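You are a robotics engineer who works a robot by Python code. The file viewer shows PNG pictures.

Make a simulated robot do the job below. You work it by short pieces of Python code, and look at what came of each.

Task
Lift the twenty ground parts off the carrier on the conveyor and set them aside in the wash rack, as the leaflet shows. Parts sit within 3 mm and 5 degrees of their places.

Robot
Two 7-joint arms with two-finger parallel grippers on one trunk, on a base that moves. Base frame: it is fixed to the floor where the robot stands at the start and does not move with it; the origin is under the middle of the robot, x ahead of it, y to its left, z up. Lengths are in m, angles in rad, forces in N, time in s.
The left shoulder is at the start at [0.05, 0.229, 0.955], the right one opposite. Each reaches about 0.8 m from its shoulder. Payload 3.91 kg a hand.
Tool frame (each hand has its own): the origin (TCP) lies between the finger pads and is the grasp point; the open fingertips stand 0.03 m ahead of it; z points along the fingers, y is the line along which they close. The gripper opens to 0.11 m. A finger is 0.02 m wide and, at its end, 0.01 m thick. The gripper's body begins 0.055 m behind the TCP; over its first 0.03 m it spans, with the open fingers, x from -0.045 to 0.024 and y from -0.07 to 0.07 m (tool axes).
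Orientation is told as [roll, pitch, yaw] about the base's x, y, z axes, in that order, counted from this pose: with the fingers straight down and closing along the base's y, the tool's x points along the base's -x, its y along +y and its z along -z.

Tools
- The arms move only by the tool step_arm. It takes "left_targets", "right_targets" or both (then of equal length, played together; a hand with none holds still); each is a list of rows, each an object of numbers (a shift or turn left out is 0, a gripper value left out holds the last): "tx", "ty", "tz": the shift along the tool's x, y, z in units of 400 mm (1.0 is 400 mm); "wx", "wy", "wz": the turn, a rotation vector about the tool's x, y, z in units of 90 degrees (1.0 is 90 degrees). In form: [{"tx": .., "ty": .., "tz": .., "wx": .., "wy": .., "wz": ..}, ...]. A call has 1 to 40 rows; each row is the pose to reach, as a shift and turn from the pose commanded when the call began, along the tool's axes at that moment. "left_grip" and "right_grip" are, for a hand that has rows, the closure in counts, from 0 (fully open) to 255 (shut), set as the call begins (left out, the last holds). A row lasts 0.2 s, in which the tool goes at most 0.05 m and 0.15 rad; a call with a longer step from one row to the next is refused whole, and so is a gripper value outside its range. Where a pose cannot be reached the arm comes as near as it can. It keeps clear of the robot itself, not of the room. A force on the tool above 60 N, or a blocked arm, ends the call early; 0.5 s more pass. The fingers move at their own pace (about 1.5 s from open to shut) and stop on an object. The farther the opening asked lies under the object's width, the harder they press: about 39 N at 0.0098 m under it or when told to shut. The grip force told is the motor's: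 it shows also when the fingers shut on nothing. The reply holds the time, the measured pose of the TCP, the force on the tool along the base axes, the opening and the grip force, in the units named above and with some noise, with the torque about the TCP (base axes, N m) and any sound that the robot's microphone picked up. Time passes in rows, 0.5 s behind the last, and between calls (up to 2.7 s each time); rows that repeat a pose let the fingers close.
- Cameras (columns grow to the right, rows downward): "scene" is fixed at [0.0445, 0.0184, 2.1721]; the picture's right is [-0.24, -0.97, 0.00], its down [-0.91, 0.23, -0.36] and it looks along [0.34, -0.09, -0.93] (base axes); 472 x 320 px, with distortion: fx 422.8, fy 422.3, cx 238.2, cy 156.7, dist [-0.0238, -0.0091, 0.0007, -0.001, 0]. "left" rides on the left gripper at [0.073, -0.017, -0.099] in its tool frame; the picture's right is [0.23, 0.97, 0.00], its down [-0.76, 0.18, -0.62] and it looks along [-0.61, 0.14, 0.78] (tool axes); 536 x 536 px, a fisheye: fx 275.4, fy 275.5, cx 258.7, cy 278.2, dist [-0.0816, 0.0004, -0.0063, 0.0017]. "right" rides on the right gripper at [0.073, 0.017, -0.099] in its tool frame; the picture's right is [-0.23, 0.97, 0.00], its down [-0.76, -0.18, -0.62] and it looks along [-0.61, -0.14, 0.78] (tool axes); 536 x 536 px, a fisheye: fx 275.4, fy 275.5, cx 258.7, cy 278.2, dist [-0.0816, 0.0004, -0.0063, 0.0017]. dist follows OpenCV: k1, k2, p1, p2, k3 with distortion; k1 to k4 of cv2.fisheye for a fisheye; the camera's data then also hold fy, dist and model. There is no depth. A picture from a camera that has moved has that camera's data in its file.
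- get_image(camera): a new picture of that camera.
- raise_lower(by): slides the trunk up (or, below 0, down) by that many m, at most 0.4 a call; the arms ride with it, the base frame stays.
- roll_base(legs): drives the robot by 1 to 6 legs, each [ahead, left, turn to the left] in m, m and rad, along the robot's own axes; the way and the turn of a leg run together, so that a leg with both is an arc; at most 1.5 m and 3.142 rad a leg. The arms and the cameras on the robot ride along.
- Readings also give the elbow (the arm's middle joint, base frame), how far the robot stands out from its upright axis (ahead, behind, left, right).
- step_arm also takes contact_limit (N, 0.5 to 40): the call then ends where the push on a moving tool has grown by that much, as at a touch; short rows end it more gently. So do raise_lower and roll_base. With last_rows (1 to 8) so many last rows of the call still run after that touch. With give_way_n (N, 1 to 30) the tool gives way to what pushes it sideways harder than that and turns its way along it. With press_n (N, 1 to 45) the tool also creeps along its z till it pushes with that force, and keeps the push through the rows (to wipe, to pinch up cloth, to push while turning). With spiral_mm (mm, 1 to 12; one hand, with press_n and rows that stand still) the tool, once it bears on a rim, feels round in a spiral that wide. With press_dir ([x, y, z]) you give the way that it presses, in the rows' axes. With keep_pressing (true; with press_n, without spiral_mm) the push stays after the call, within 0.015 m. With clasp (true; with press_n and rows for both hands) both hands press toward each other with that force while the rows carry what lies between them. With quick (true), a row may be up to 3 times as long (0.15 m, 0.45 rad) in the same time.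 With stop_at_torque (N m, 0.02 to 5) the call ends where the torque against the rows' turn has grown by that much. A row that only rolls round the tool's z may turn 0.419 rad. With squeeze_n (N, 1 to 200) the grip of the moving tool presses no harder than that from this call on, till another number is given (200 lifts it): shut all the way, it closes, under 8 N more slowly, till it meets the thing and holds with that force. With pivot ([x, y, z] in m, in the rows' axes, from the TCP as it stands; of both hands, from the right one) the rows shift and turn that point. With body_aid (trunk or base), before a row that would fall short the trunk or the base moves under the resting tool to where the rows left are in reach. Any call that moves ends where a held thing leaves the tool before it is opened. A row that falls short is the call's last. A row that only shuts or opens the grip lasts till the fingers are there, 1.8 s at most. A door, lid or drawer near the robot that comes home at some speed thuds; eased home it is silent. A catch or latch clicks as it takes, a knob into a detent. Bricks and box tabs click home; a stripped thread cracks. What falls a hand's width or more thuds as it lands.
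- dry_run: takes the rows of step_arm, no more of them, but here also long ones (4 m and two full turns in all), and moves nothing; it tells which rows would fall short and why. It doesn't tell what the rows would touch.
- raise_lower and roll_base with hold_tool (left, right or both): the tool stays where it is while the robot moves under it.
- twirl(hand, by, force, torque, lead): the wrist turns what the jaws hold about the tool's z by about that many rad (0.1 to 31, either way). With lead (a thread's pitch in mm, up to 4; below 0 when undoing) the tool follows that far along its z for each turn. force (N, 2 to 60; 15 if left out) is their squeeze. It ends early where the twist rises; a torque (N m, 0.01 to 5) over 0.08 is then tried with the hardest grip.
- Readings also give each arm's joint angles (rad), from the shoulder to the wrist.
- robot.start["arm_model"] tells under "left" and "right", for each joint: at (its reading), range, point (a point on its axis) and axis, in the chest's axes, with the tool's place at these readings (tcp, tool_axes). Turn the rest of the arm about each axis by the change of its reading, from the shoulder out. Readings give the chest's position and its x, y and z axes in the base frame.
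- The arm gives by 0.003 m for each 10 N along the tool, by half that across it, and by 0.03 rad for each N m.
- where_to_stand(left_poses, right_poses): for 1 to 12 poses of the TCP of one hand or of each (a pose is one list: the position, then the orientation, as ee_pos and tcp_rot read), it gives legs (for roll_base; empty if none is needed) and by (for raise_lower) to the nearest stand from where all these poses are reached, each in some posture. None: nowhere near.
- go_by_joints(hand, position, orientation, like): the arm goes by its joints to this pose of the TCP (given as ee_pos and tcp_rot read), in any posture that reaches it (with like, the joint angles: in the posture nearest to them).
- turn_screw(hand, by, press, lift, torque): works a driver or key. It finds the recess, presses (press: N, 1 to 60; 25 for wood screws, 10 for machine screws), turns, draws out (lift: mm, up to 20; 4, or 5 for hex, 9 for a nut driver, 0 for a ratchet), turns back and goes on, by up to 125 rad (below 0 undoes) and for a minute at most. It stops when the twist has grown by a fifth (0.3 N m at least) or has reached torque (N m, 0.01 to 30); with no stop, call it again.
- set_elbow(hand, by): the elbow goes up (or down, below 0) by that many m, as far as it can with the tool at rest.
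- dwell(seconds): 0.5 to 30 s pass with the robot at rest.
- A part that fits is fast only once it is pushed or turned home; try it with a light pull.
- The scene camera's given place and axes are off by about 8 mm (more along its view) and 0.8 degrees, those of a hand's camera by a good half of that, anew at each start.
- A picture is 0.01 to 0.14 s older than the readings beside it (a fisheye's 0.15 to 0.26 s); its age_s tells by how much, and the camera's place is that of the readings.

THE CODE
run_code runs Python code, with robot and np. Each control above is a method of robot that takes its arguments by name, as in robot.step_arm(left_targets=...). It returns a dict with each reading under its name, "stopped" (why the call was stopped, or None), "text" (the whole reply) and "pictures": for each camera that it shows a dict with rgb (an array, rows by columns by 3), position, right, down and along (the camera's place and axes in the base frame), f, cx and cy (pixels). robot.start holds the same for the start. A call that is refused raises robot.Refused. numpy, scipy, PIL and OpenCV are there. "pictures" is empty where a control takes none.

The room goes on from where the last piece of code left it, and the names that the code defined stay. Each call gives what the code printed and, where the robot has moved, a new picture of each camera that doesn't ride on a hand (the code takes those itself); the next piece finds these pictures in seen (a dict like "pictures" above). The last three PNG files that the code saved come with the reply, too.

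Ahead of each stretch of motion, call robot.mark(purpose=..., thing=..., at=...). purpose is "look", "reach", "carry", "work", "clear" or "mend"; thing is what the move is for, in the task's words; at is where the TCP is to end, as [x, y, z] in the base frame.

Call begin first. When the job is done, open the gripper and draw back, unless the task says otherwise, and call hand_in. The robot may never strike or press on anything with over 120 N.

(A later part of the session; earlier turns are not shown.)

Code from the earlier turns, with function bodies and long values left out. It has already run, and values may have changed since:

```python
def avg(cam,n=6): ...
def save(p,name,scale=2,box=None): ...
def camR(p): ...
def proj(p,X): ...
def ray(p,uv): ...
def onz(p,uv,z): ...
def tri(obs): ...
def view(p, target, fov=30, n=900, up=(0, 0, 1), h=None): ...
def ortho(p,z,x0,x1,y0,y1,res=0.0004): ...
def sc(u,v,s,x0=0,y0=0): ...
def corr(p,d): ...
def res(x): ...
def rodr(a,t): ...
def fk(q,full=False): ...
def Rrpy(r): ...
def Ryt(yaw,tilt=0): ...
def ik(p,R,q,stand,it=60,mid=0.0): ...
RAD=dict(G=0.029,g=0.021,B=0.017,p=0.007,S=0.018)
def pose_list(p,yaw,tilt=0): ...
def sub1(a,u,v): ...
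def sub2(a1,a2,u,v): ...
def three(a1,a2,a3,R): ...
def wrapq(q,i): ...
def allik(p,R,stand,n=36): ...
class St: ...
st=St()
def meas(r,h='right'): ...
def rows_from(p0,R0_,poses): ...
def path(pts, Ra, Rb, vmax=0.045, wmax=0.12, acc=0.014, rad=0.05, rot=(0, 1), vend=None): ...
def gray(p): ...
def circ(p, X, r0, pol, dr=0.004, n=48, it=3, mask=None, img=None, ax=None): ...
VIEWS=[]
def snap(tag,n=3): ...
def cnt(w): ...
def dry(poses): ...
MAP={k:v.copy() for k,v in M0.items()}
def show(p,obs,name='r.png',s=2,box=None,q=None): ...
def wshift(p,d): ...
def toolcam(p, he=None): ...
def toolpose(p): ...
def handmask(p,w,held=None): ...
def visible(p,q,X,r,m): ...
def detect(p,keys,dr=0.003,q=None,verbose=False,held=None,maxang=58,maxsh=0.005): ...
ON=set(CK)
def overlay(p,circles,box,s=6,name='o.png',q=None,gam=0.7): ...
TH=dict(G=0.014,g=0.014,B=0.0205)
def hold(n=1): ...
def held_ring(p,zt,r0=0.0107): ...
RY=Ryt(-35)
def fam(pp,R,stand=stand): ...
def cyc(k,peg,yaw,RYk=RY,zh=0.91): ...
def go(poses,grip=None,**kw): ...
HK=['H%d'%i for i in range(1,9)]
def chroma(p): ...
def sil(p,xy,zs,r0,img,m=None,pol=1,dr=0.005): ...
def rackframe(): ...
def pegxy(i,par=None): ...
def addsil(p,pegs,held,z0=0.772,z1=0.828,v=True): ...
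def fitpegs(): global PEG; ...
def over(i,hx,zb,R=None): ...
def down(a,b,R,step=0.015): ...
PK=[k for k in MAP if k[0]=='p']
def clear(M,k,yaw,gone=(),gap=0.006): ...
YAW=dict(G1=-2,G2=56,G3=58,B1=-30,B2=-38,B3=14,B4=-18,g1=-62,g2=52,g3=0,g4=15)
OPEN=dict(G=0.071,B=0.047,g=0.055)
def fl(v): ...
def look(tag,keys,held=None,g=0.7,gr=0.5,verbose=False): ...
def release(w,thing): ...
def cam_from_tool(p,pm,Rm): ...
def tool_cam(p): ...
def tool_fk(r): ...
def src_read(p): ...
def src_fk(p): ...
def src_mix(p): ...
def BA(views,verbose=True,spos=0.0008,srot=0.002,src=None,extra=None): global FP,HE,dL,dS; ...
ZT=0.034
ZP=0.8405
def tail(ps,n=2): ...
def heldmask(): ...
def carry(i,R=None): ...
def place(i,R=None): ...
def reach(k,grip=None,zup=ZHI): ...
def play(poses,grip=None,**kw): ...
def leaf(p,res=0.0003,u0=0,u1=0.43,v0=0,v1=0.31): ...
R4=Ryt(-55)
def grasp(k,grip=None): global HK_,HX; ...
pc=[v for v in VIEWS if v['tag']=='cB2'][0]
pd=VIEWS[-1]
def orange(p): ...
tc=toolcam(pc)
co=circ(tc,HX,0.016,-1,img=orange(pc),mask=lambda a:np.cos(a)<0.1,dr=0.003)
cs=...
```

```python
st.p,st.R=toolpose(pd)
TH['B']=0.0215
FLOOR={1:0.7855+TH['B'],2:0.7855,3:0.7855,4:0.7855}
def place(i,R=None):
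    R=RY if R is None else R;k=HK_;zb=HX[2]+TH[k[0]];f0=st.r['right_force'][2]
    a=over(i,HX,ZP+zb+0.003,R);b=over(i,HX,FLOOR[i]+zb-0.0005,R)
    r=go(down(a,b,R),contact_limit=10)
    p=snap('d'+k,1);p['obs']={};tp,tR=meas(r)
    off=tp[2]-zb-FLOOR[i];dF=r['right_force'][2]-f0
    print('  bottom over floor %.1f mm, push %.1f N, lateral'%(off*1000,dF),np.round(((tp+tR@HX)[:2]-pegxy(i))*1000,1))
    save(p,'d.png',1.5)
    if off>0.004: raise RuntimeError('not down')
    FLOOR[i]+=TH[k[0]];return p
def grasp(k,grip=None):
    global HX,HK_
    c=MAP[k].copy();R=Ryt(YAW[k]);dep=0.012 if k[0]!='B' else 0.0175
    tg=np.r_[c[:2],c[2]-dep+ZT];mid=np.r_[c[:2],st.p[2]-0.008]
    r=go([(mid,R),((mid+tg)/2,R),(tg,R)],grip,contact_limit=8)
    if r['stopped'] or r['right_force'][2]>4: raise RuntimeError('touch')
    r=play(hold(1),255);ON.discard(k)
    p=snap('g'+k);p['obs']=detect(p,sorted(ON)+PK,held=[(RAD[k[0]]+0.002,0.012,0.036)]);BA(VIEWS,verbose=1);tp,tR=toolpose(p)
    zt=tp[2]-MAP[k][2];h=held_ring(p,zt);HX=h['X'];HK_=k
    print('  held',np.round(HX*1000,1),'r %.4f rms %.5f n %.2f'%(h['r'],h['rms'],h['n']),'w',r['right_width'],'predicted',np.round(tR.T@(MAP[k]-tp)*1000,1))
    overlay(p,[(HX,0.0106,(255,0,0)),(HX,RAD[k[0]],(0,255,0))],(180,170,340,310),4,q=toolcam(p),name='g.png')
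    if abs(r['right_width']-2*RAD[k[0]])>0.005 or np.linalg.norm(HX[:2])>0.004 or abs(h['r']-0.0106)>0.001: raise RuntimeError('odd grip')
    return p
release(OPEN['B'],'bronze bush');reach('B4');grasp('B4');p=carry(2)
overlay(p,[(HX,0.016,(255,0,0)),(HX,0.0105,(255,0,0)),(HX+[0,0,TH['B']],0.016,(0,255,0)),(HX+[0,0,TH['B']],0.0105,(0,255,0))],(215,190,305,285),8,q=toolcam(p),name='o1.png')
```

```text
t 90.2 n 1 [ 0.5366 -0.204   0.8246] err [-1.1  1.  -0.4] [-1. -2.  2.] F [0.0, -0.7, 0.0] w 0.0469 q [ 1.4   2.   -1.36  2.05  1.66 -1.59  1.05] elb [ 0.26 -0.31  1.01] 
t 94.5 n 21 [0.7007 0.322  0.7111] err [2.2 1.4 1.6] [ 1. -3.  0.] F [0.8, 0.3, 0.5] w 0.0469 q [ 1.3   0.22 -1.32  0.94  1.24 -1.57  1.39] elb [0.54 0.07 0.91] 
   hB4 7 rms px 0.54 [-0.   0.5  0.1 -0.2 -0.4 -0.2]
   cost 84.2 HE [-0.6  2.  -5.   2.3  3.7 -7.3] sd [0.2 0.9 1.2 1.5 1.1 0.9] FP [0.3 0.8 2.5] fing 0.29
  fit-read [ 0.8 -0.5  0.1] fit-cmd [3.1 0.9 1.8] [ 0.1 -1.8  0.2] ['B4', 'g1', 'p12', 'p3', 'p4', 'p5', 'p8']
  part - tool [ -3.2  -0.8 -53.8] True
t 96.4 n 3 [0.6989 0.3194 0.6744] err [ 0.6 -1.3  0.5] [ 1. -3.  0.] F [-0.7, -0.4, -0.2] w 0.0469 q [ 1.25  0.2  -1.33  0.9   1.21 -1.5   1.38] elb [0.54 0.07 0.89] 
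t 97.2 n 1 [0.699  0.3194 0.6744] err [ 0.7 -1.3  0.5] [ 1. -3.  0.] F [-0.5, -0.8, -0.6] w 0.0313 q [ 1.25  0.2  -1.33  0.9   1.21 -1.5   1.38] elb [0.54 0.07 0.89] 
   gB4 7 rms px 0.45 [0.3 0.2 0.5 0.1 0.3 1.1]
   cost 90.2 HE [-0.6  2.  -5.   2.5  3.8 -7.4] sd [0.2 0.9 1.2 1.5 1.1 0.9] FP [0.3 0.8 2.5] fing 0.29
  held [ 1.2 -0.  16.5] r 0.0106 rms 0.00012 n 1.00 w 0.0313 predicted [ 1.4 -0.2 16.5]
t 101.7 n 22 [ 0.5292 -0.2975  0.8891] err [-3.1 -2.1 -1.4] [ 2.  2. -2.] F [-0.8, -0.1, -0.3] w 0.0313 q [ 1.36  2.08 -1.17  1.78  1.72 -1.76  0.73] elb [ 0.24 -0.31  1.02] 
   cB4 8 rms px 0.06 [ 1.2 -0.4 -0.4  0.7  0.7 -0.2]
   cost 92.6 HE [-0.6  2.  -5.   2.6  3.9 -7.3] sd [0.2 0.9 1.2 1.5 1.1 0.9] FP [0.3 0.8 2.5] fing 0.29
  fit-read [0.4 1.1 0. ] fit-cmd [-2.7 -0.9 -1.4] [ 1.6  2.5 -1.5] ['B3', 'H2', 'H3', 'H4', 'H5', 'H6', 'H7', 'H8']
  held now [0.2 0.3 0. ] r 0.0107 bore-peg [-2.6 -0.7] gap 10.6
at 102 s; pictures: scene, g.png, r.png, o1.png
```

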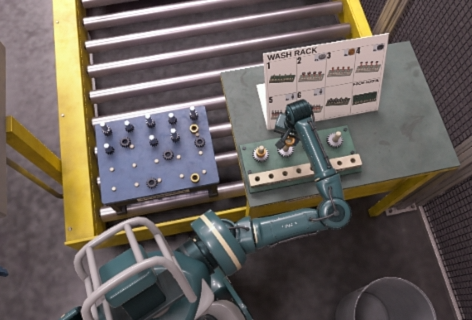

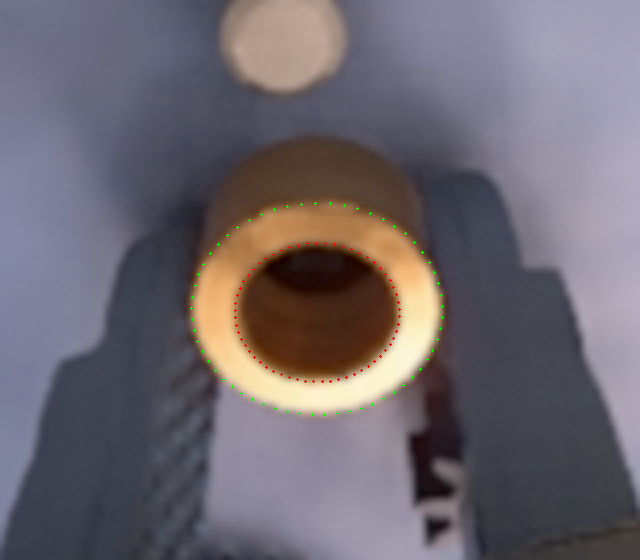

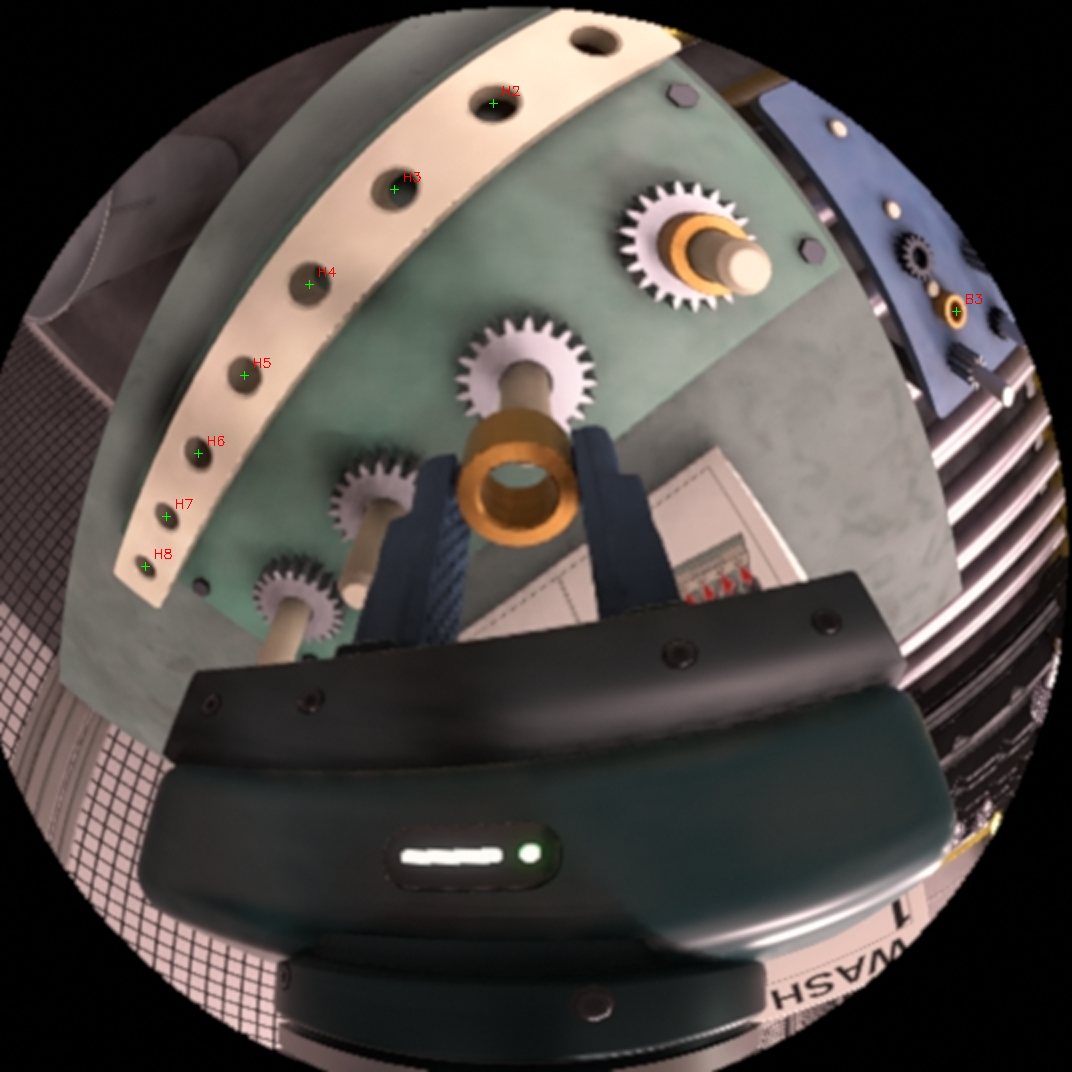

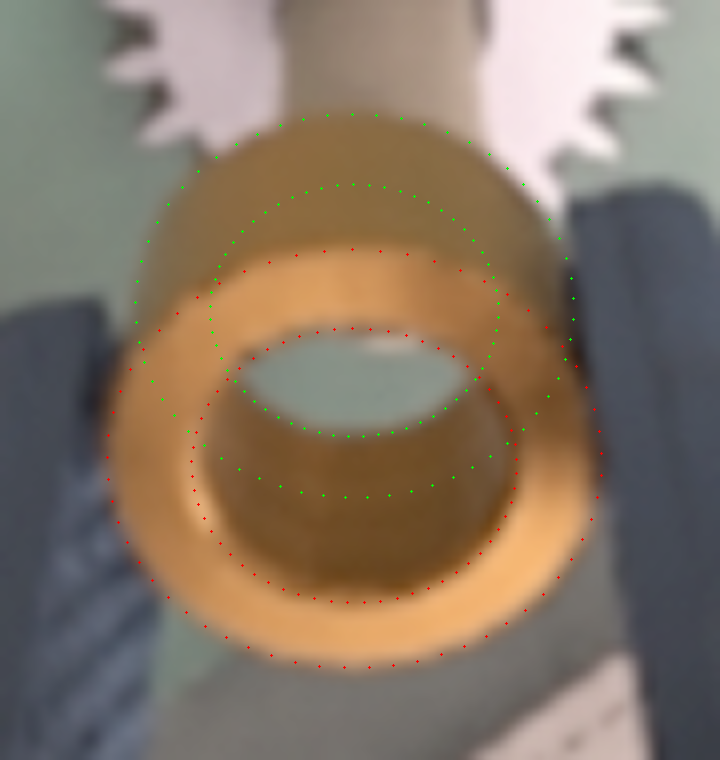

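```python
st.p=st.p+0.25*np.array([-0.0027,-0.0009,-0.0014]);look.__defaults__=(None,0.8,0.5,False)
place(2);release(OPEN['B'],'bronze bush');reach('B1');grasp('B1');p=carry(3)
```

```text
t 104.8 n 5 [ 0.5334 -0.2956  0.8242] err [1.2 0.  1.2] [-0.  3. -4.] F [-2.6, 0.4, 1.2] w 0.0313 q [ 1.34  2.09 -1.37  1.81  1.68 -1.55  0.73] elb [ 0.24 -0.31  1.02] 
  bottom over floor 0.7 mm, push 1.5 N, lateral [1.2 0. ]
t 105.4 n 1 [ 0.5341 -0.2945  0.8239] err [1.9 1.1 0.9] [-1. -4. -0.] F [-0.4, 0.1, -0.4] w 0.047 q [ 1.34  2.09 -1.37  1.82  1.68 -1.54  0.74] elb [ 0.23 -0.31  1.02] 
t 109.0 n 17 [0.554  0.0378 0.711 ] err [ 1.8 -0.   1.9] [-2. -3. -4.] F [0.0, 0.1, 0.0] w 0.047 q [ 0.94  1.28 -1.18  2.18  1.31 -1.49  1.78] elb [ 0.44 -0.24  0.93] 
   hB1 6 rms px 0.20 [ 0.2 -0.3  0.1 -0.   0.2 -0.6]
   cost 94.0 HE [-0.7  2.  -5.1  2.4  4.  -7.4] sd [0.2 0.9 1.2 1.4 1.  0.9] FP [0.3 0.8 2.5] fing 0.29
  fit-read [-0.5  0.6 -1.3] fit-cmd [1.3 0.5 0.6] [-1.3 -2.2 -2. ] ['B1', 'g1', 'g2', 'p12', 'p2', 'p3']
  part - tool [ -1.4  -0.6 -52.6] True
t 110.8 n 3 [0.5515 0.0369 0.6738] err [-0.6 -0.9  0.1] [-3. -2. -2.] F [0.3, 0.7, 0.0] w 0.047 q [ 0.87  1.26 -1.22  2.14  1.22 -1.41  1.78] elb [ 0.44 -0.24  0.92] 
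t 111.5 n 1 [0.5515 0.0369 0.6738] err [-0.6 -0.9  0.1] [-3. -2. -4.] F [0.1, 0.2, 0.2] w 0.0311 q [ 0.87  1.26 -1.22  2.14  1.22 -1.41  1.78] elb [ 0.44 -0.24  0.92] 
   gB1 3 rms px 0.22 [ 0.2  0.2  0.3 -0.3 -0.1  0.1]
   cost 94.4 HE [-0.7  2.  -5.   2.4  4.  -7.4] sd [0.2 0.9 1.2 1.4 1.  0.9] FP [0.3 0.8 2.5] fing 0.29
  held [ 0.   0.2 16. ] r 0.0104 rms 0.00029 n 1.00 w 0.0311 predicted [ 0.2 -0.1 16. ]
t 115.2 n 18 [ 0.5258 -0.3856  0.8879] err [ 0.1 -0.8 -2.1] [ 0.  0. -4.] F [0.1, 0.8, -0.7] w 0.031 q [ 1.25  2.09 -1.17  1.47  1.72 -1.7   0.42] elb [ 0.24 -0.31  1.04] 
   cB1 5 rms px 0.07 [-0.6  0.5 -0.1  0.   0.  -0.8]
   cost 95.6 HE [-0.7  2.  -5.   2.6  4.1 -7.4] sd [0.2 0.9 1.2 1.4 1.  0.8] FP [0.3 0.8 2.5] fing 0.29
  fit-read [-1.2  0.  -0.3] fit-cmd [-1.  -0.8 -2.4] [-0.1  1.4 -3. ] ['H4', 'H5', 'H6', 'H7', 'H8']
  held now [2.3 0.6 0. ] r 0.0101 bore-peg [-1.1 -0.9] gap 9.6
at 115 s; pictures: scene, h.png, g.png, r.png
```

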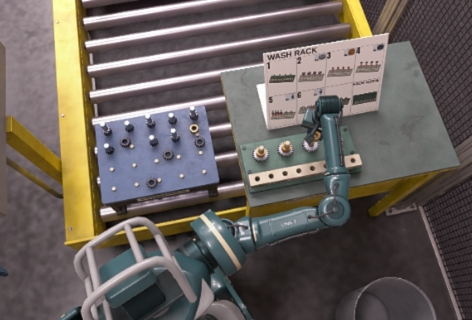

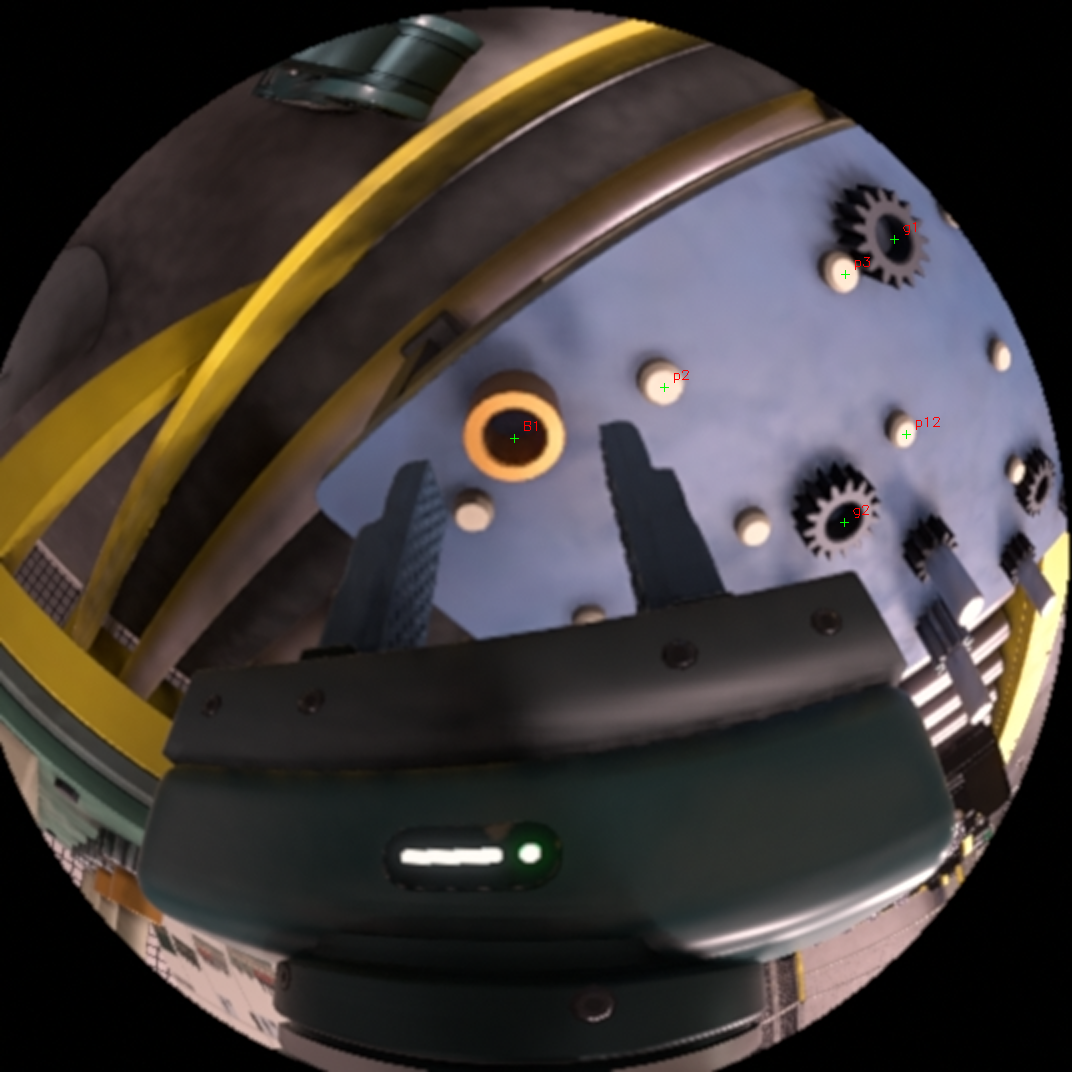

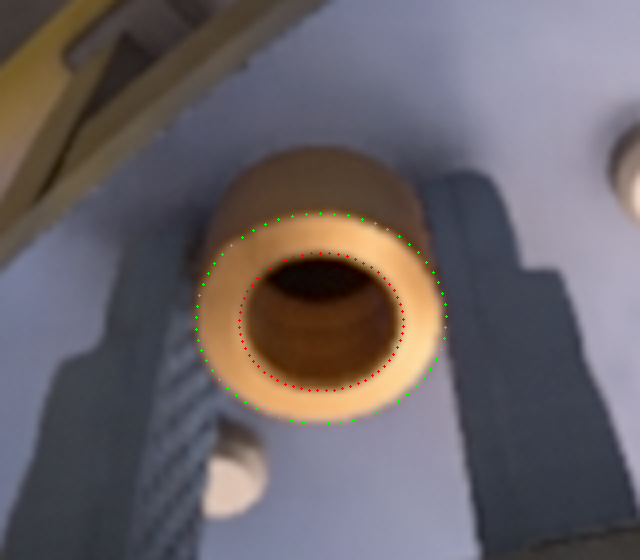

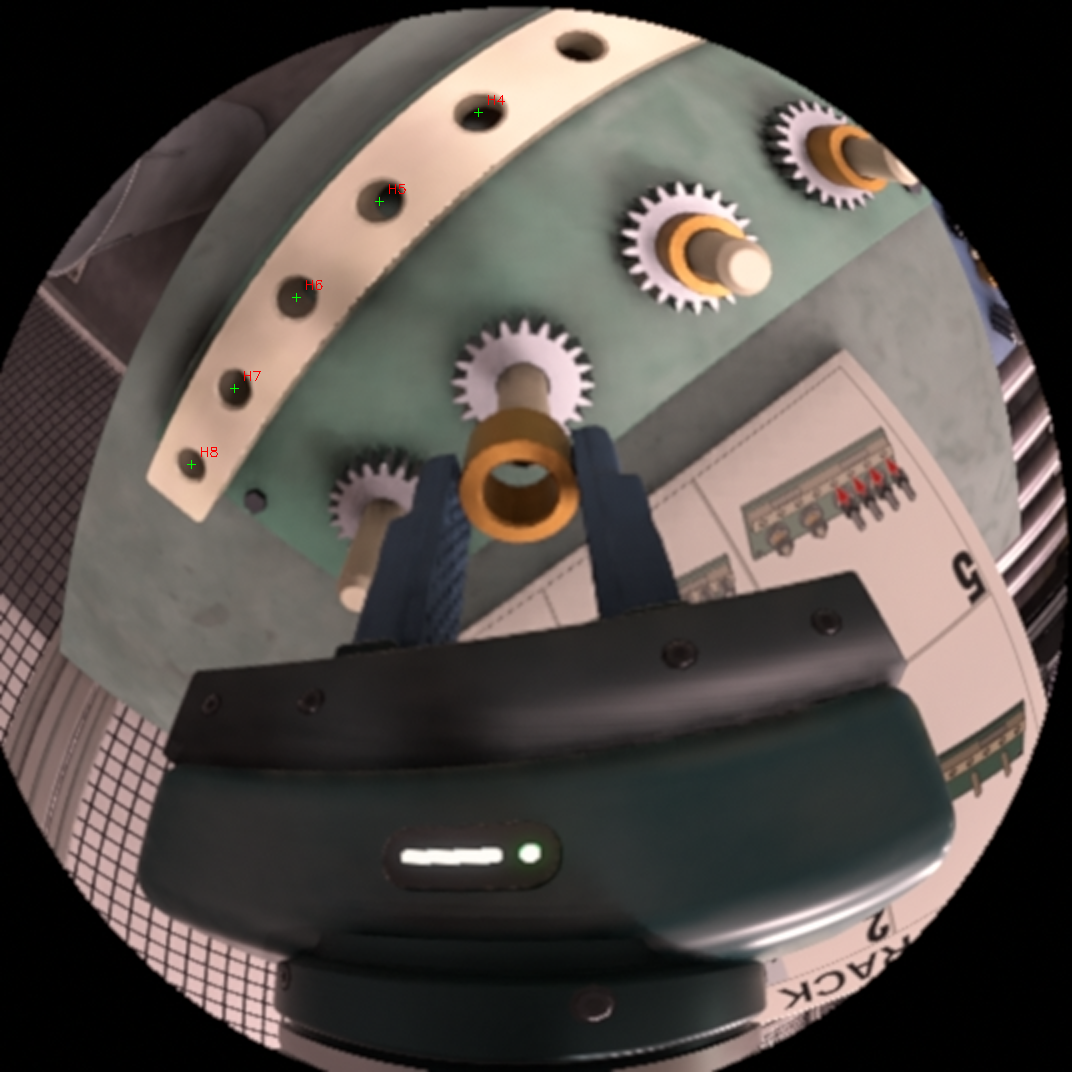

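```python
def bushfit(p):
    tc=toolcam(p);h=held_ring(p,HX[2]);co=circ(tc,h['X'],0.016,-1,img=orange(p),mask=lambda a:np.cos(a)<-0.2,dr=0.003)
    cb=circ(tc,h['X']+[0,0,TH['B']],0.016,-1,img=orange(p),mask=lambda a:np.cos(a)>0.5,dr=0.003,n=96)
    print(p['tag'],'bore',np.round(h['X']*1000,1),round(h['r']*1000,2),'outer far edge x %.1f'%((co['X'][0]-co['r'])*1000),'r %.2f'%(co['r']*1000),'bottom near edge x %.1f'%((cb['X'][0]+cb['r'])*1000))
    return h['X']
for t in ('cB2','cB4','cB1'): X=bushfit([v for v in VIEWS if v['tag']==t][0])
X=np.array([0.0019,0.0005,HX[2]])
overlay(p,[(X,0.016,(255,0,0)),(X,0.0105,(255,0,0)),(X+[0,0,TH['B']],0.016,(0,255,0)),(X+[0,0,TH['B']],0.0105,(0,255,0))],(215,190,305,285),10,q=toolcam(p),name='o1.png')
```

```text
cB2 bore [ 1.6  0.6 16. ] 10.23 outer far edge x -14.5 r 15.83 bottom near edge x 17.2
cB4 bore [ 1.8  0.3 16. ] 10.61 outer far edge x -14.8 r 16.02 bottom near edge x 17.5
cB1 bore [ 2.3  0.8 16. ] 10.14 outer far edge x -13.6 r 15.78 bottom near edge x 17.4
at 115 s; pictures: o1.png
```

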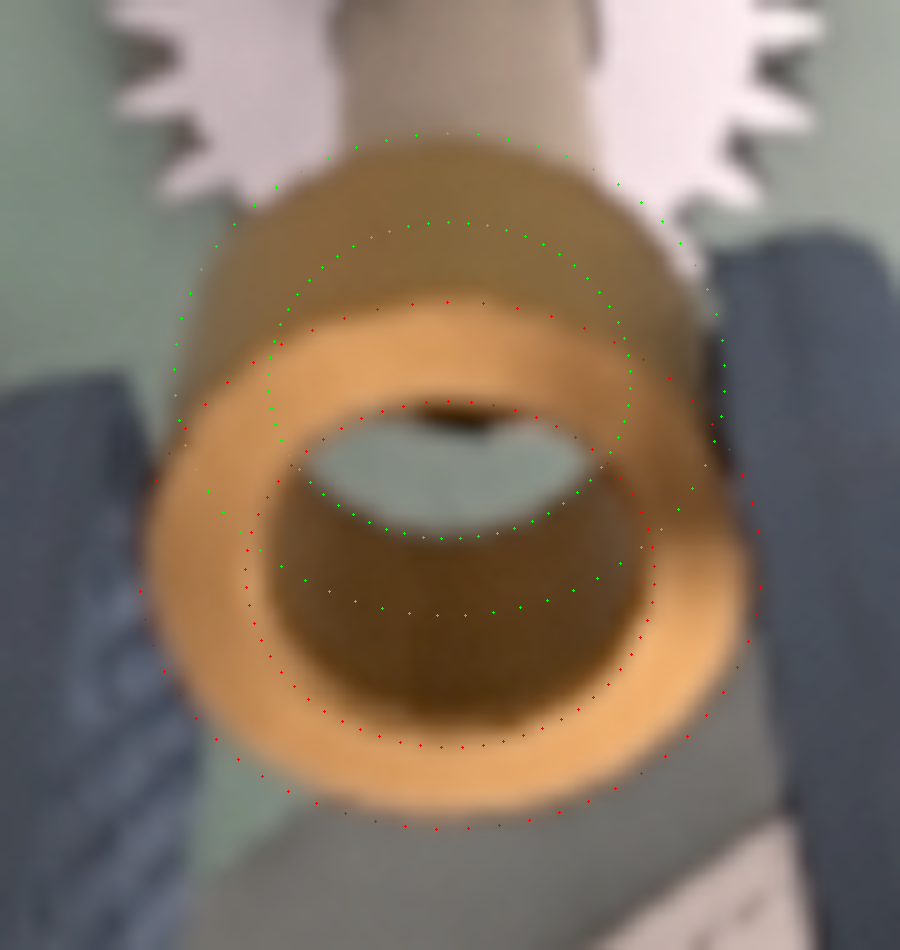

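```python
HX=np.array([0.0002,0.0005,0.0194])
def grasp(k,grip=None):
    global HX,HK_
    c=MAP[k].copy();R=Ryt(YAW[k]);dep=0.012 if k[0]!='B' else 0.0185
    tg=np.r_[c[:2],c[2]-dep+ZT];mid=np.r_[c[:2],st.p[2]-0.008]
    r=go([(mid,R),((mid+tg)/2,R),(tg,R)],grip,contact_limit=8)
    if r['stopped'] or r['right_force'][2]>4: raise RuntimeError('touch')
    r=play(hold(3),255);ON.discard(k)
    p=snap('g'+k);p['obs']=detect(p,sorted(ON)+PK,held=[(RAD[k[0]]+0.002,0.012,0.036)]);BA(VIEWS,verbose=1);tp,tR=toolpose(p)
    zt=tp[2]-MAP[k][2];h=held_ring(p,zt);HX=h['X'];HK_=k
    print('  held',np.round(HX*1000,1),'r %.4f rms %.5f n %.2f'%(h['r'],h['rms'],h['n']),'w',r['right_width'],r['right_gripper_force'],'predicted',np.round(tR.T@(MAP[k]-tp)*1000,1))
    overlay(p,[(HX,0.0106,(255,0,0)),(HX,RAD[k[0]],(0,255,0))],(180,170,340,310),4,q=toolcam(p),name='g.png')
    if abs(r['right_width']-2*RAD[k[0]])>0.005 or np.linalg.norm(HX[:2])>0.004 or abs(h['r']-0.0106)>0.001: raise RuntimeError('odd grip')
    return p
def heldshow(p):
    k=HK_[0];overlay(p,[(HX,RAD[k]-0.0002,(255,0,0)),(HX,0.0105,(255,0,0)),(HX+[0,0,TH[k]],RAD[k]-0.0002,(0,255,0)),(HX+[0,0,TH[k]],0.0105,(0,255,0))],(205,180,315,295),7,q=toolcam(p),name='o1.png')
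place(3);release(OPEN['B'],'bronze bush');reach('B3')
```

```text
t 118.1 n 5 [ 0.5256 -0.3846  0.8278] err [-0.1  0.4  1.9] [ 0.  0. -4.] F [-0.7, -0.1, -1.1] w 0.031 q [ 1.27  2.09 -1.37  1.51  1.72 -1.52  0.43] elb [ 0.23 -0.31  1.03] 
  bottom over floor 1.4 mm, push -0.4 N, lateral [-0.1  0.4]
t 118.6 n 1 [ 0.5257 -0.3846  0.8278] err [-0.   0.4  1.9] [ 3. -2.  2.] F [0.0, 0.0, 0.8] w 0.0469 q [ 1.27  2.09 -1.37  1.51  1.72 -1.52  0.42] elb [ 0.23 -0.31  1.03] 
t 122.7 n 20 [ 0.7498 -0.0027  0.7108] err [0.6 0.8 1.4] [-2. -4. -4.] F [-0.1, -0.2, 0.7] w 0.0469 q [ 1.08  0.98 -1.08  1.32  1.29 -1.57  0.41] elb [ 0.5  -0.17  0.9 ] 
   hB3 9 rms px 0.39 [-0.7  0.7  0.5 -0.1 -0.8 -0.4]
   cost 101.1 HE [-0.7  2.  -5.   2.9  3.9 -7.5] sd [0.2 0.9 1.2 1.4 1.  0.8] FP [0.3 0.9 2.6] fing 0.29
  fit-read [ 0.1 -0.1 -0.3] fit-cmd [0.6 0.8 1.1] [-2.  -3.6 -3.3] ['B3', 'Sb', 'Sh', 'g2', 'g3', 'p10', 'p11', 'p6', 'p7']
  part - tool [ -0.7  -0.7 -53.1] True
at 123 s; pictures: scene, d.png, h.png
```

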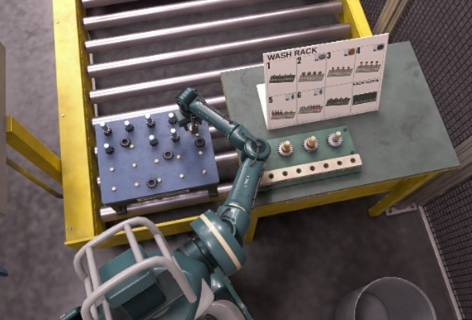

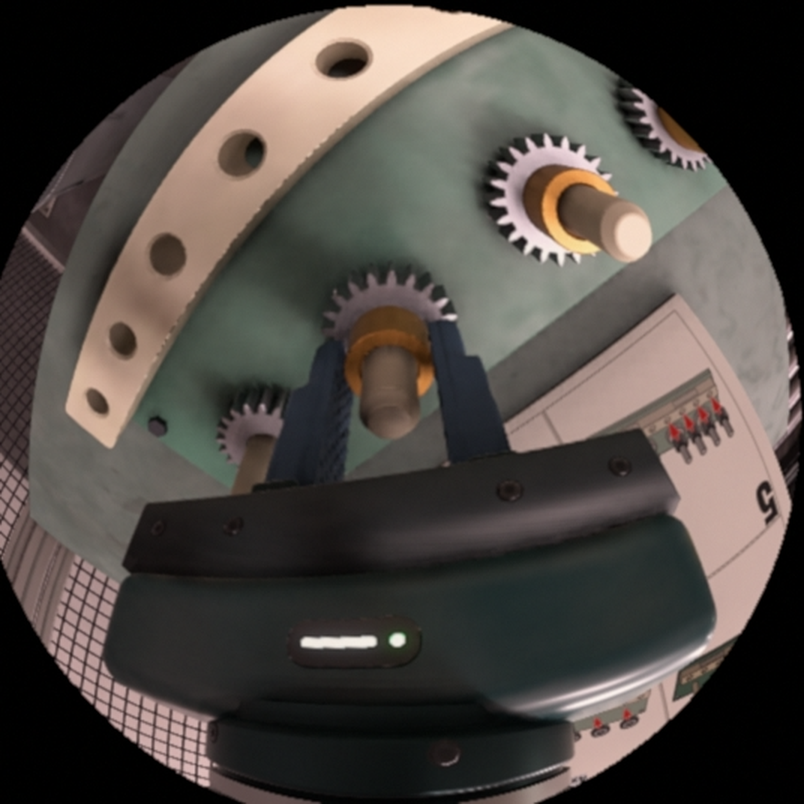

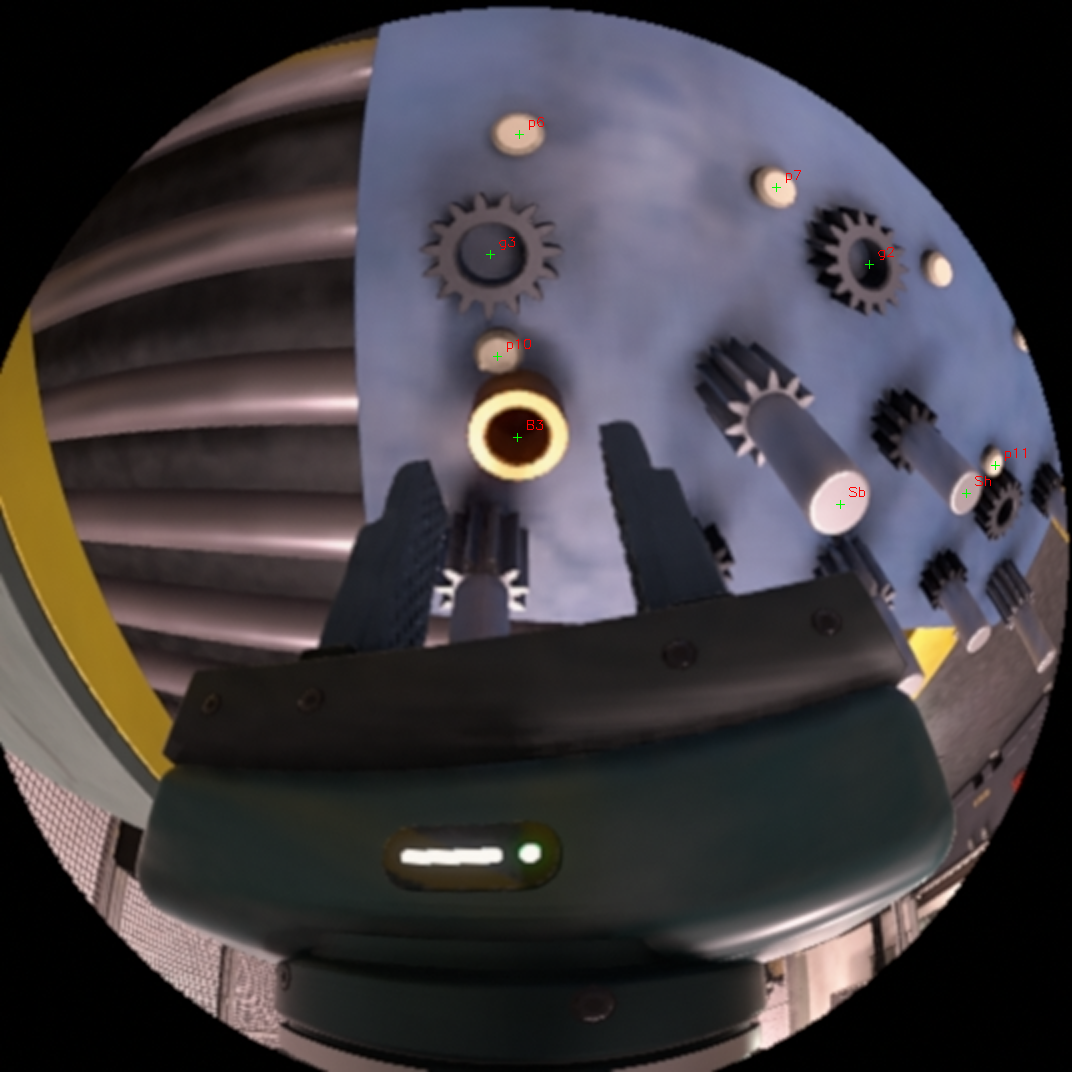

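```python
print(MAP['Sb'],MAP['Sa'])
grasp('B3');p=carry(4);heldshow(p)
```

```text
[0.7312 0.0743 0.7179] [ 0.8041 -0.0144  0.7178]
t 124.6 n 3 [ 0.7508 -0.0028  0.6739] err [1.7 0.6 1. ] [0. 2. 3.] F [0.3, 0.6, 0.1] w 0.0469 q [ 1.02  0.96 -1.09  1.27  1.27 -1.5   0.39] elb [ 0.5  -0.16  0.89] 
t 125.8 n 3 [ 0.7503 -0.0024  0.6743] err [1.2 1.  1.4] [0. 2. 5.] F [-0.4, 0.1, -0.5] w 0.0313 q [ 1.02  0.96 -1.08  1.27  1.27 -1.5   0.39] elb [ 0.5  -0.17  0.89] 
   gB3 4 rms px 0.32 [-0.  -0.2  0.2 -0.1 -0.3  0.7]
   cost 103.2 HE [-0.7  2.  -5.1  2.7  4.  -7.5] sd [0.2 0.9 1.2 1.3 1.  0.8] FP [0.3 0.9 2.5] fing 0.29
  held [ 0.8  0.  16. ] r 0.0105 rms 0.00011 n 1.00 w 0.0313 39.0 predicted [ 0.9 -1.  16. ]
t 130.0 n 21 [ 0.5224 -0.476   0.8903] err [ 1.3 -1.6  0.3] [4. 6. 6.] F [1.3, 0.4, -0.4] w 0.0313 q [ 1.16  1.96 -1.12  1.    1.66 -1.72  0.08] elb [ 0.28 -0.31  1.04] 
   cB3 3 rms px 0.10 [-0.1 -0.4  0.   0.3 -0.6  0.7]
   cost 104.1 HE [-0.7  2.  -5.1  2.6  4.  -7.6] sd [0.2 0.9 1.2 1.3 1.  0.8] FP [0.3 0.9 2.6] fing 0.29
  fit-read [-0.4  0.3 -0.9] fit-cmd [ 0.9 -1.3 -0.5] [3.4 5.9 4.9] ['H6', 'H7', 'H8']
  held now [0.  0.4 0. ] r 0.0104 bore-peg [ 0.8 -1.2] gap 11.5
at 130 s; pictures: scene, g.png, r.png, o1.png
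```

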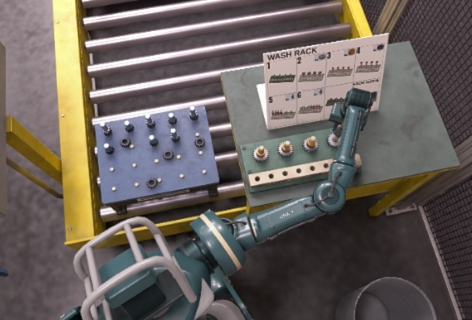

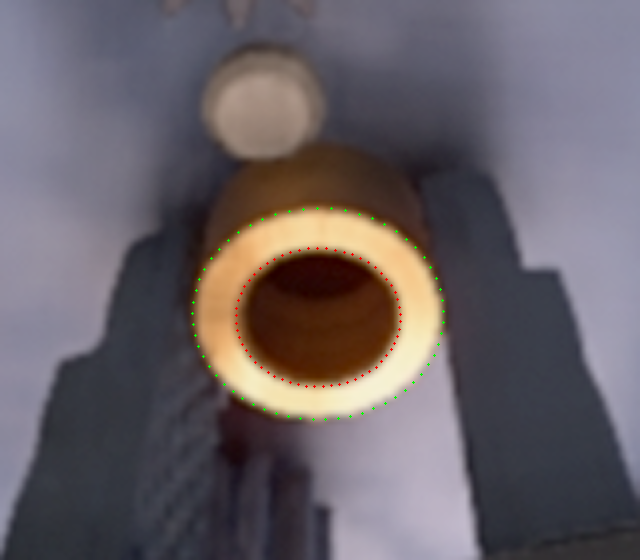

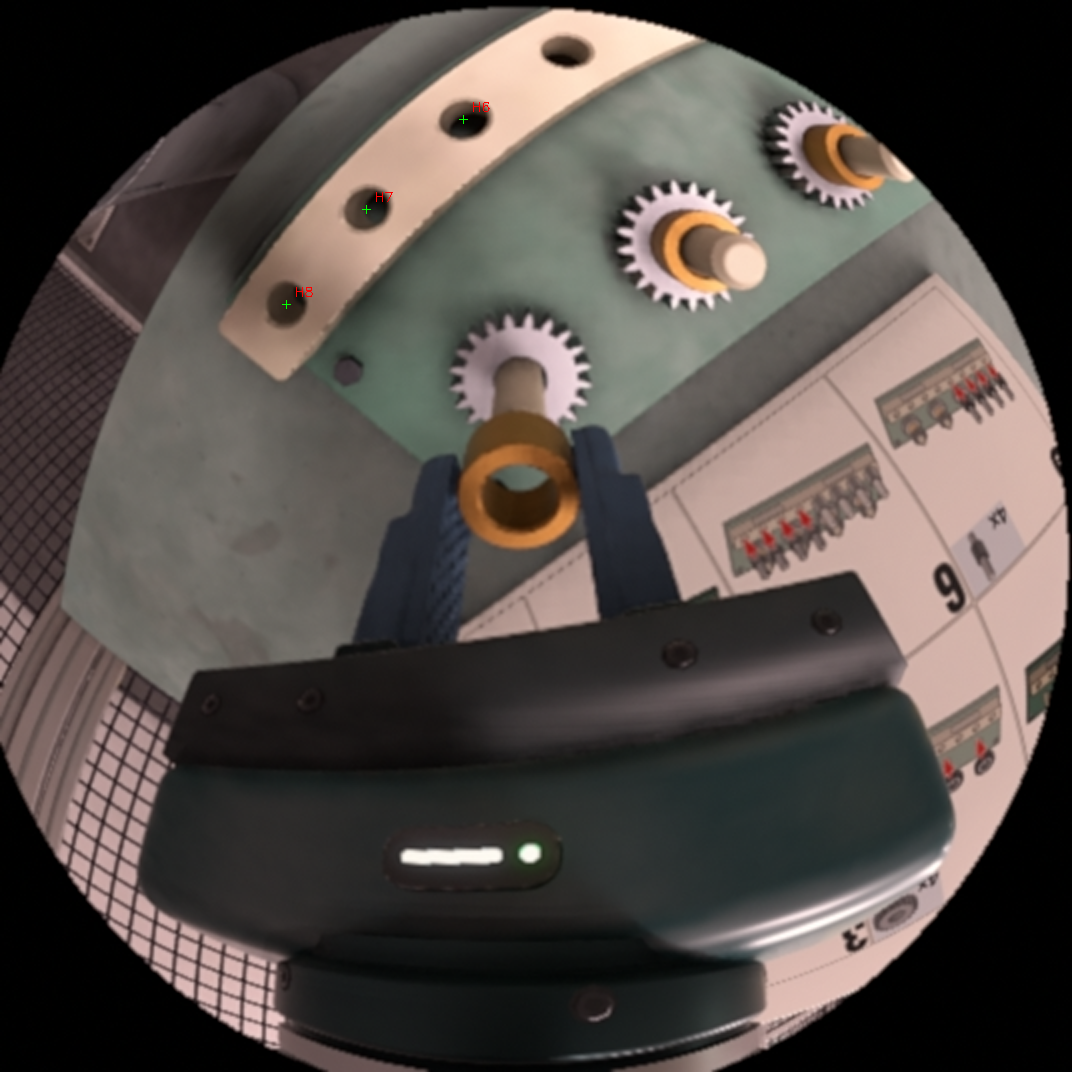

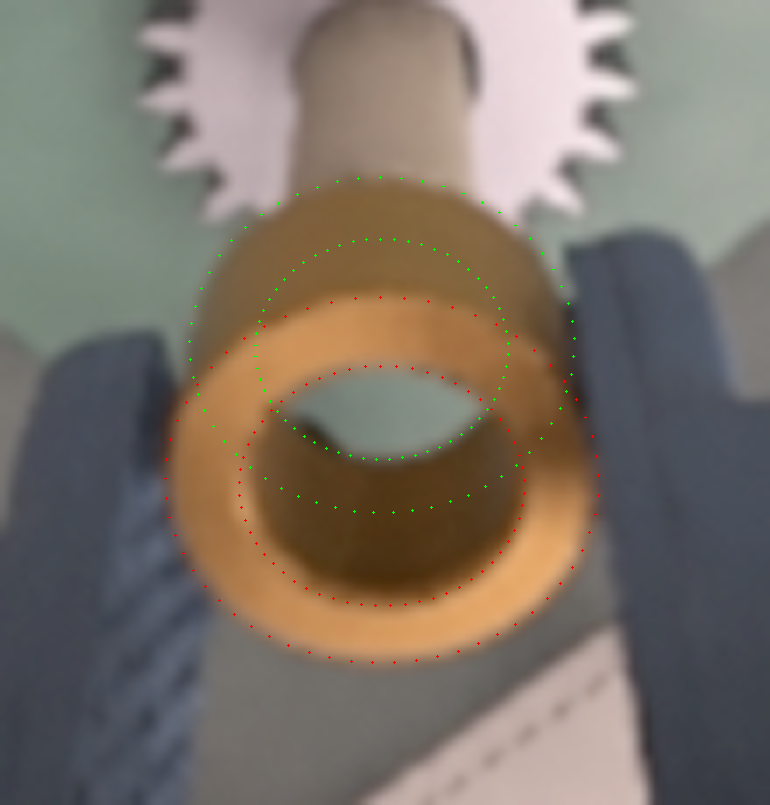

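```python
TH['g']=0.0145
place(4);release(OPEN['g'],'bronze bush');reach('g1');grasp('g1');p=carry(1);heldshow(p)
```

```text
t 133.1 n 5 [ 0.5212 -0.4739  0.8245] err [0.1 0.6 2. ] [ 2. -5. -3.] F [0.5, 0.5, 3.6] w 0.0313 q [ 1.25  1.98 -1.4   1.08  1.74 -1.52  0.11] elb [ 0.27 -0.31  1.02] 
  bottom over floor 1.5 mm, push 4.0 N, lateral [0.1 0.6]
t 134.3 n 1 [ 0.5211 -0.4742  0.8239] err [-0.   0.3  1.4] [ 1. -3. -3.] F [-0.5, 0.2, -0.3] w 0.0552 q [ 1.25  1.98 -1.4   1.08  1.74 -1.52  0.11] elb [ 0.27 -0.31  1.02] 
t 139.2 n 24 [0.5757 0.1996 0.7038] err [-0.7  2.1  0.9] [-2. -1.  5.] F [-0.3, 0.3, 0.3] w 0.0552 q [ 1.11  0.73 -1.29  1.87  1.23 -1.63  2.55] elb [ 0.52 -0.1   0.88] 
   hg1 6 rms px 0.16 [ 0.2 -0.2  0.1  0.1 -0.2  0.1]
   cost 104.8 HE [-0.7  2.  -5.1  2.6  4.  -7.6] sd [0.2 0.9 1.2 1.3 1.  0.8] FP [0.3 0.9 2.6] fing 0.30
  fit-read [ 0.1 -0.4 -0.6] fit-cmd [-0.6  1.7  0.3] [-1.3 -0.3  5.8] ['g1', 'g4', 'p11', 'p3', 'p4', 'p8']
  part - tool [  0.5  -1.7 -52.2] True
t 140.8 n 3 [0.5775 0.1964 0.6728] err [ 1.2 -1.1 -0.2] [-1. -2. -3.] F [0.8, 0.0, 0.7] w 0.0552 q [ 1.06  0.73 -1.33  1.83  1.18 -1.56  2.54] elb [ 0.52 -0.1   0.87] 
t 142.0 n 3 [0.5774 0.1965 0.6728] err [ 1.1 -1.  -0.2] [-1. -2. -3.] F [-0.4, 0.4, 0.5] w 0.0413 q [ 1.06  0.73 -1.33  1.83  1.18 -1.56  2.54] elb [ 0.52 -0.1   0.87] 
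   gg1 3 rms px 0.14 [-0.5  0.1  0.1 -0.1 -0.2 -0.3]
   cost 105.2 HE [-0.7  2.  -5.   2.6  4.  -7.5] sd [0.2 0.9 1.2 1.3 1.  0.8] FP [0.3 0.8 2.6] fing 0.29
  held [ 1.3  0.6 21.6] r 0.0102 rms 0.00042 n 0.85 w 0.0413 38.6 predicted [ 1.5 -0.1 21.6]
t 145.5 n 17 [ 0.537  -0.2107  0.889 ] err [-0.3 -4.3  0.4] [-1. -5. -2.] F [0.4, -0.5, -0.7] w 0.0413 q [ 1.33  2.   -1.1   2.    1.77 -1.74  1.03] elb [ 0.26 -0.31  1.02] 
   cg1 10 rms px 0.06 [ 0.8  0.5 -0.6 -0.3  1.2 -0.9]
   cost 107.2 HE [-0.7  2.  -5.1  2.4  4.1 -7.5] sd [0.2 0.9 1.2 1.3 0.9 0.8] FP [0.3 0.9 2.6] fing 0.29
  fit-read [-0.4  1.5  1. ] fit-cmd [-0.7 -2.8  1.3] [ 0.3 -4.8 -0.9] ['H1', 'H2', 'H3', 'H4', 'H5', 'H6', 'H7', 'Sa', 'Sg', 'g3']
  held now [-0.5  0.   0. ] r 0.0102 bore-peg [-0.5 -2.8] gap 13.3
at 146 s; pictures: scene, g.png, r.png, o1.png
```

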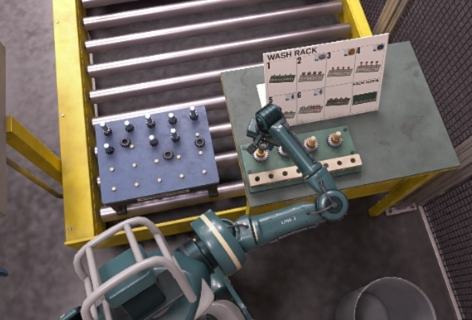

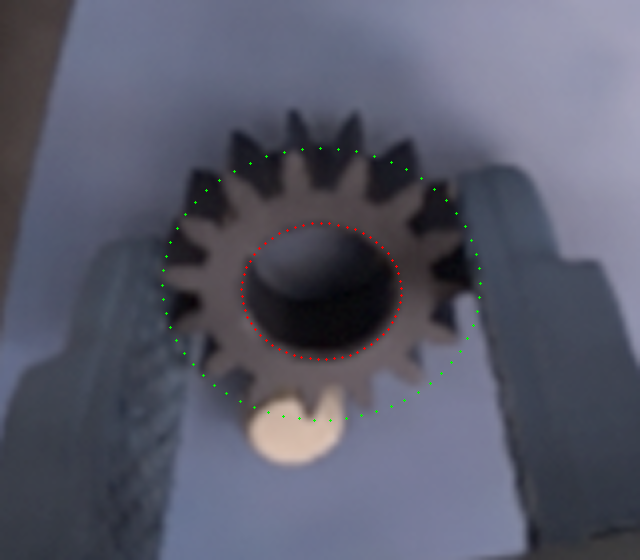

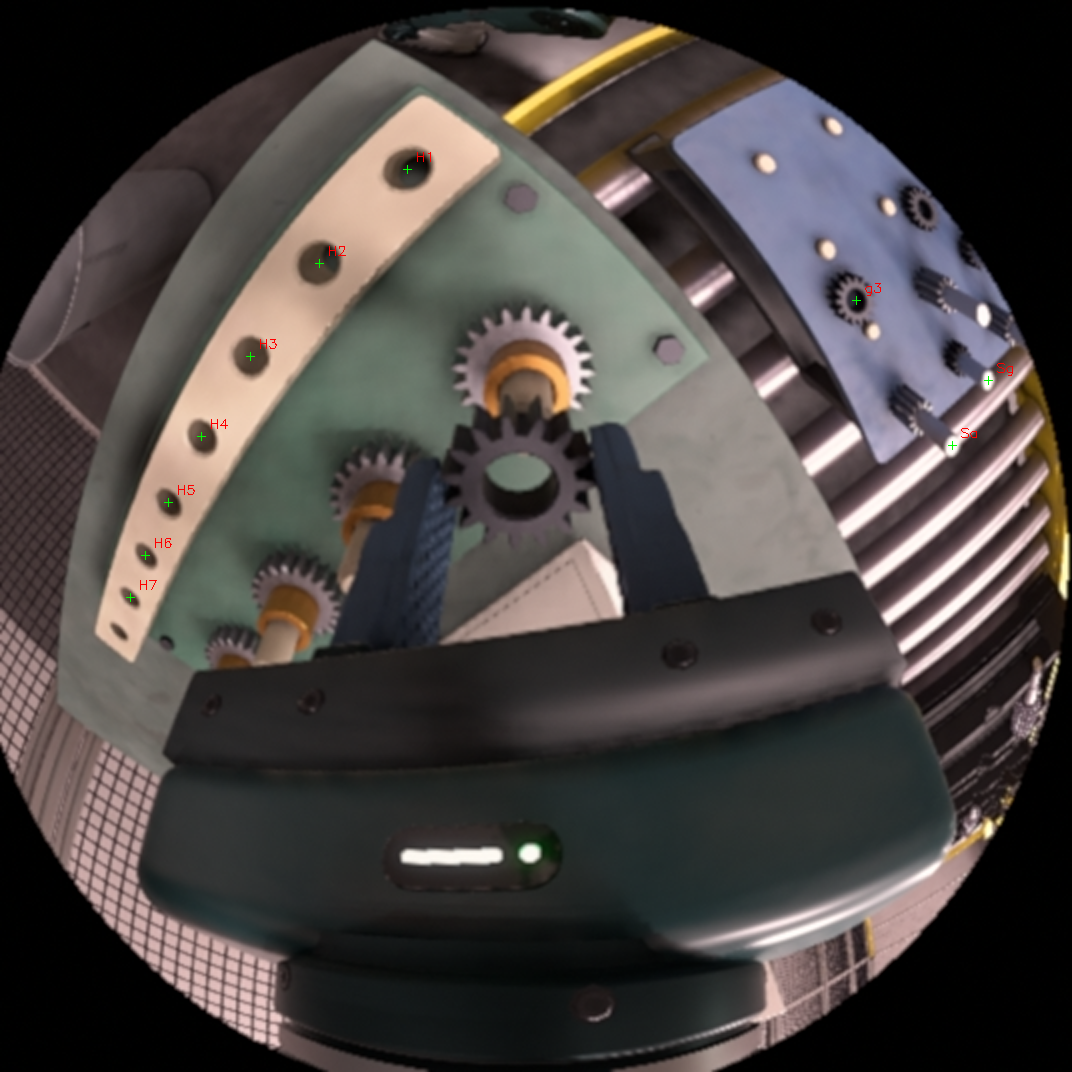

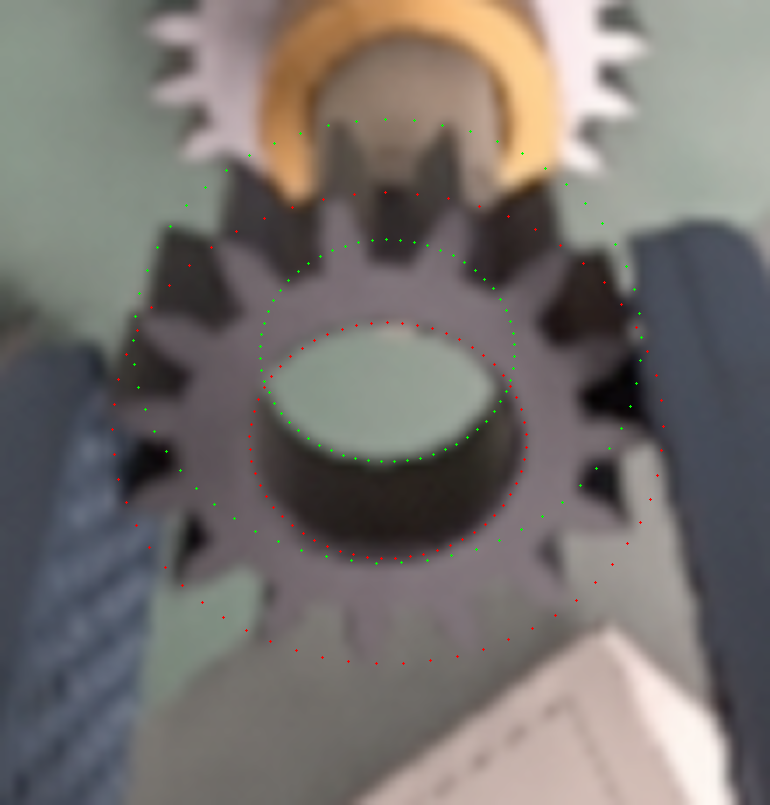

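```python
HX[1]=0.0002
place(1);release(OPEN['g'],'small gear');p=reach('g4')
```

```text
t 147.7 n 4 [ 0.5375 -0.2044  0.8469] err [0.  1.7 4.3] [ 2. -5. -4.] F [-1.1, -1.1, 10.1] w 0.0413 q [ 1.29  2.02 -1.23  2.04  1.72 -1.59  1.04] elb [ 0.26 -0.31  1.03] 
  bottom over floor 3.8 mm, push 10.8 N, lateral [0.2 1.7]
t 148.7 n 1 [ 0.5379 -0.2057  0.8444] err [0.4 0.4 1.8] [ 0. -5. -2.] F [0.4, 0.9, -0.5] w 0.0552 q [ 1.29  2.02 -1.23  2.04  1.72 -1.59  1.04] elb [ 0.26 -0.31  1.03] 
t 152.9 n 20 [0.7665 0.2675 0.7028] err [ 1.7  1.8 -0.2] [ 0. -5. -6.] F [-0.7, 0.4, 0.1] w 0.0552 q [ 1.32  0.21 -1.27  0.64  1.23 -1.51  0.54] elb [0.54 0.07 0.92] 
   hg4 6 rms px 0.49 [-0.9  0.5  0.1 -0.1  0.2 -2.1]
   cost 112.2 HE [-0.7  1.9 -5.1  2.5  4.3 -7.8] sd [0.2 0.9 1.2 1.3 0.9 0.7] FP [0.3 0.9 2.6] fing 0.30
  fit-read [ 0.3  0.1 -0.1] fit-cmd [ 2.   1.8 -0.3] [-1.2 -4.9 -2.8] ['Sh', 'g4', 'p11', 'p12', 'p8', 'p9']
  part - tool [ -2.2  -1.7 -51.7] True
at 153 s; pictures: scene, d.png, h.png
```

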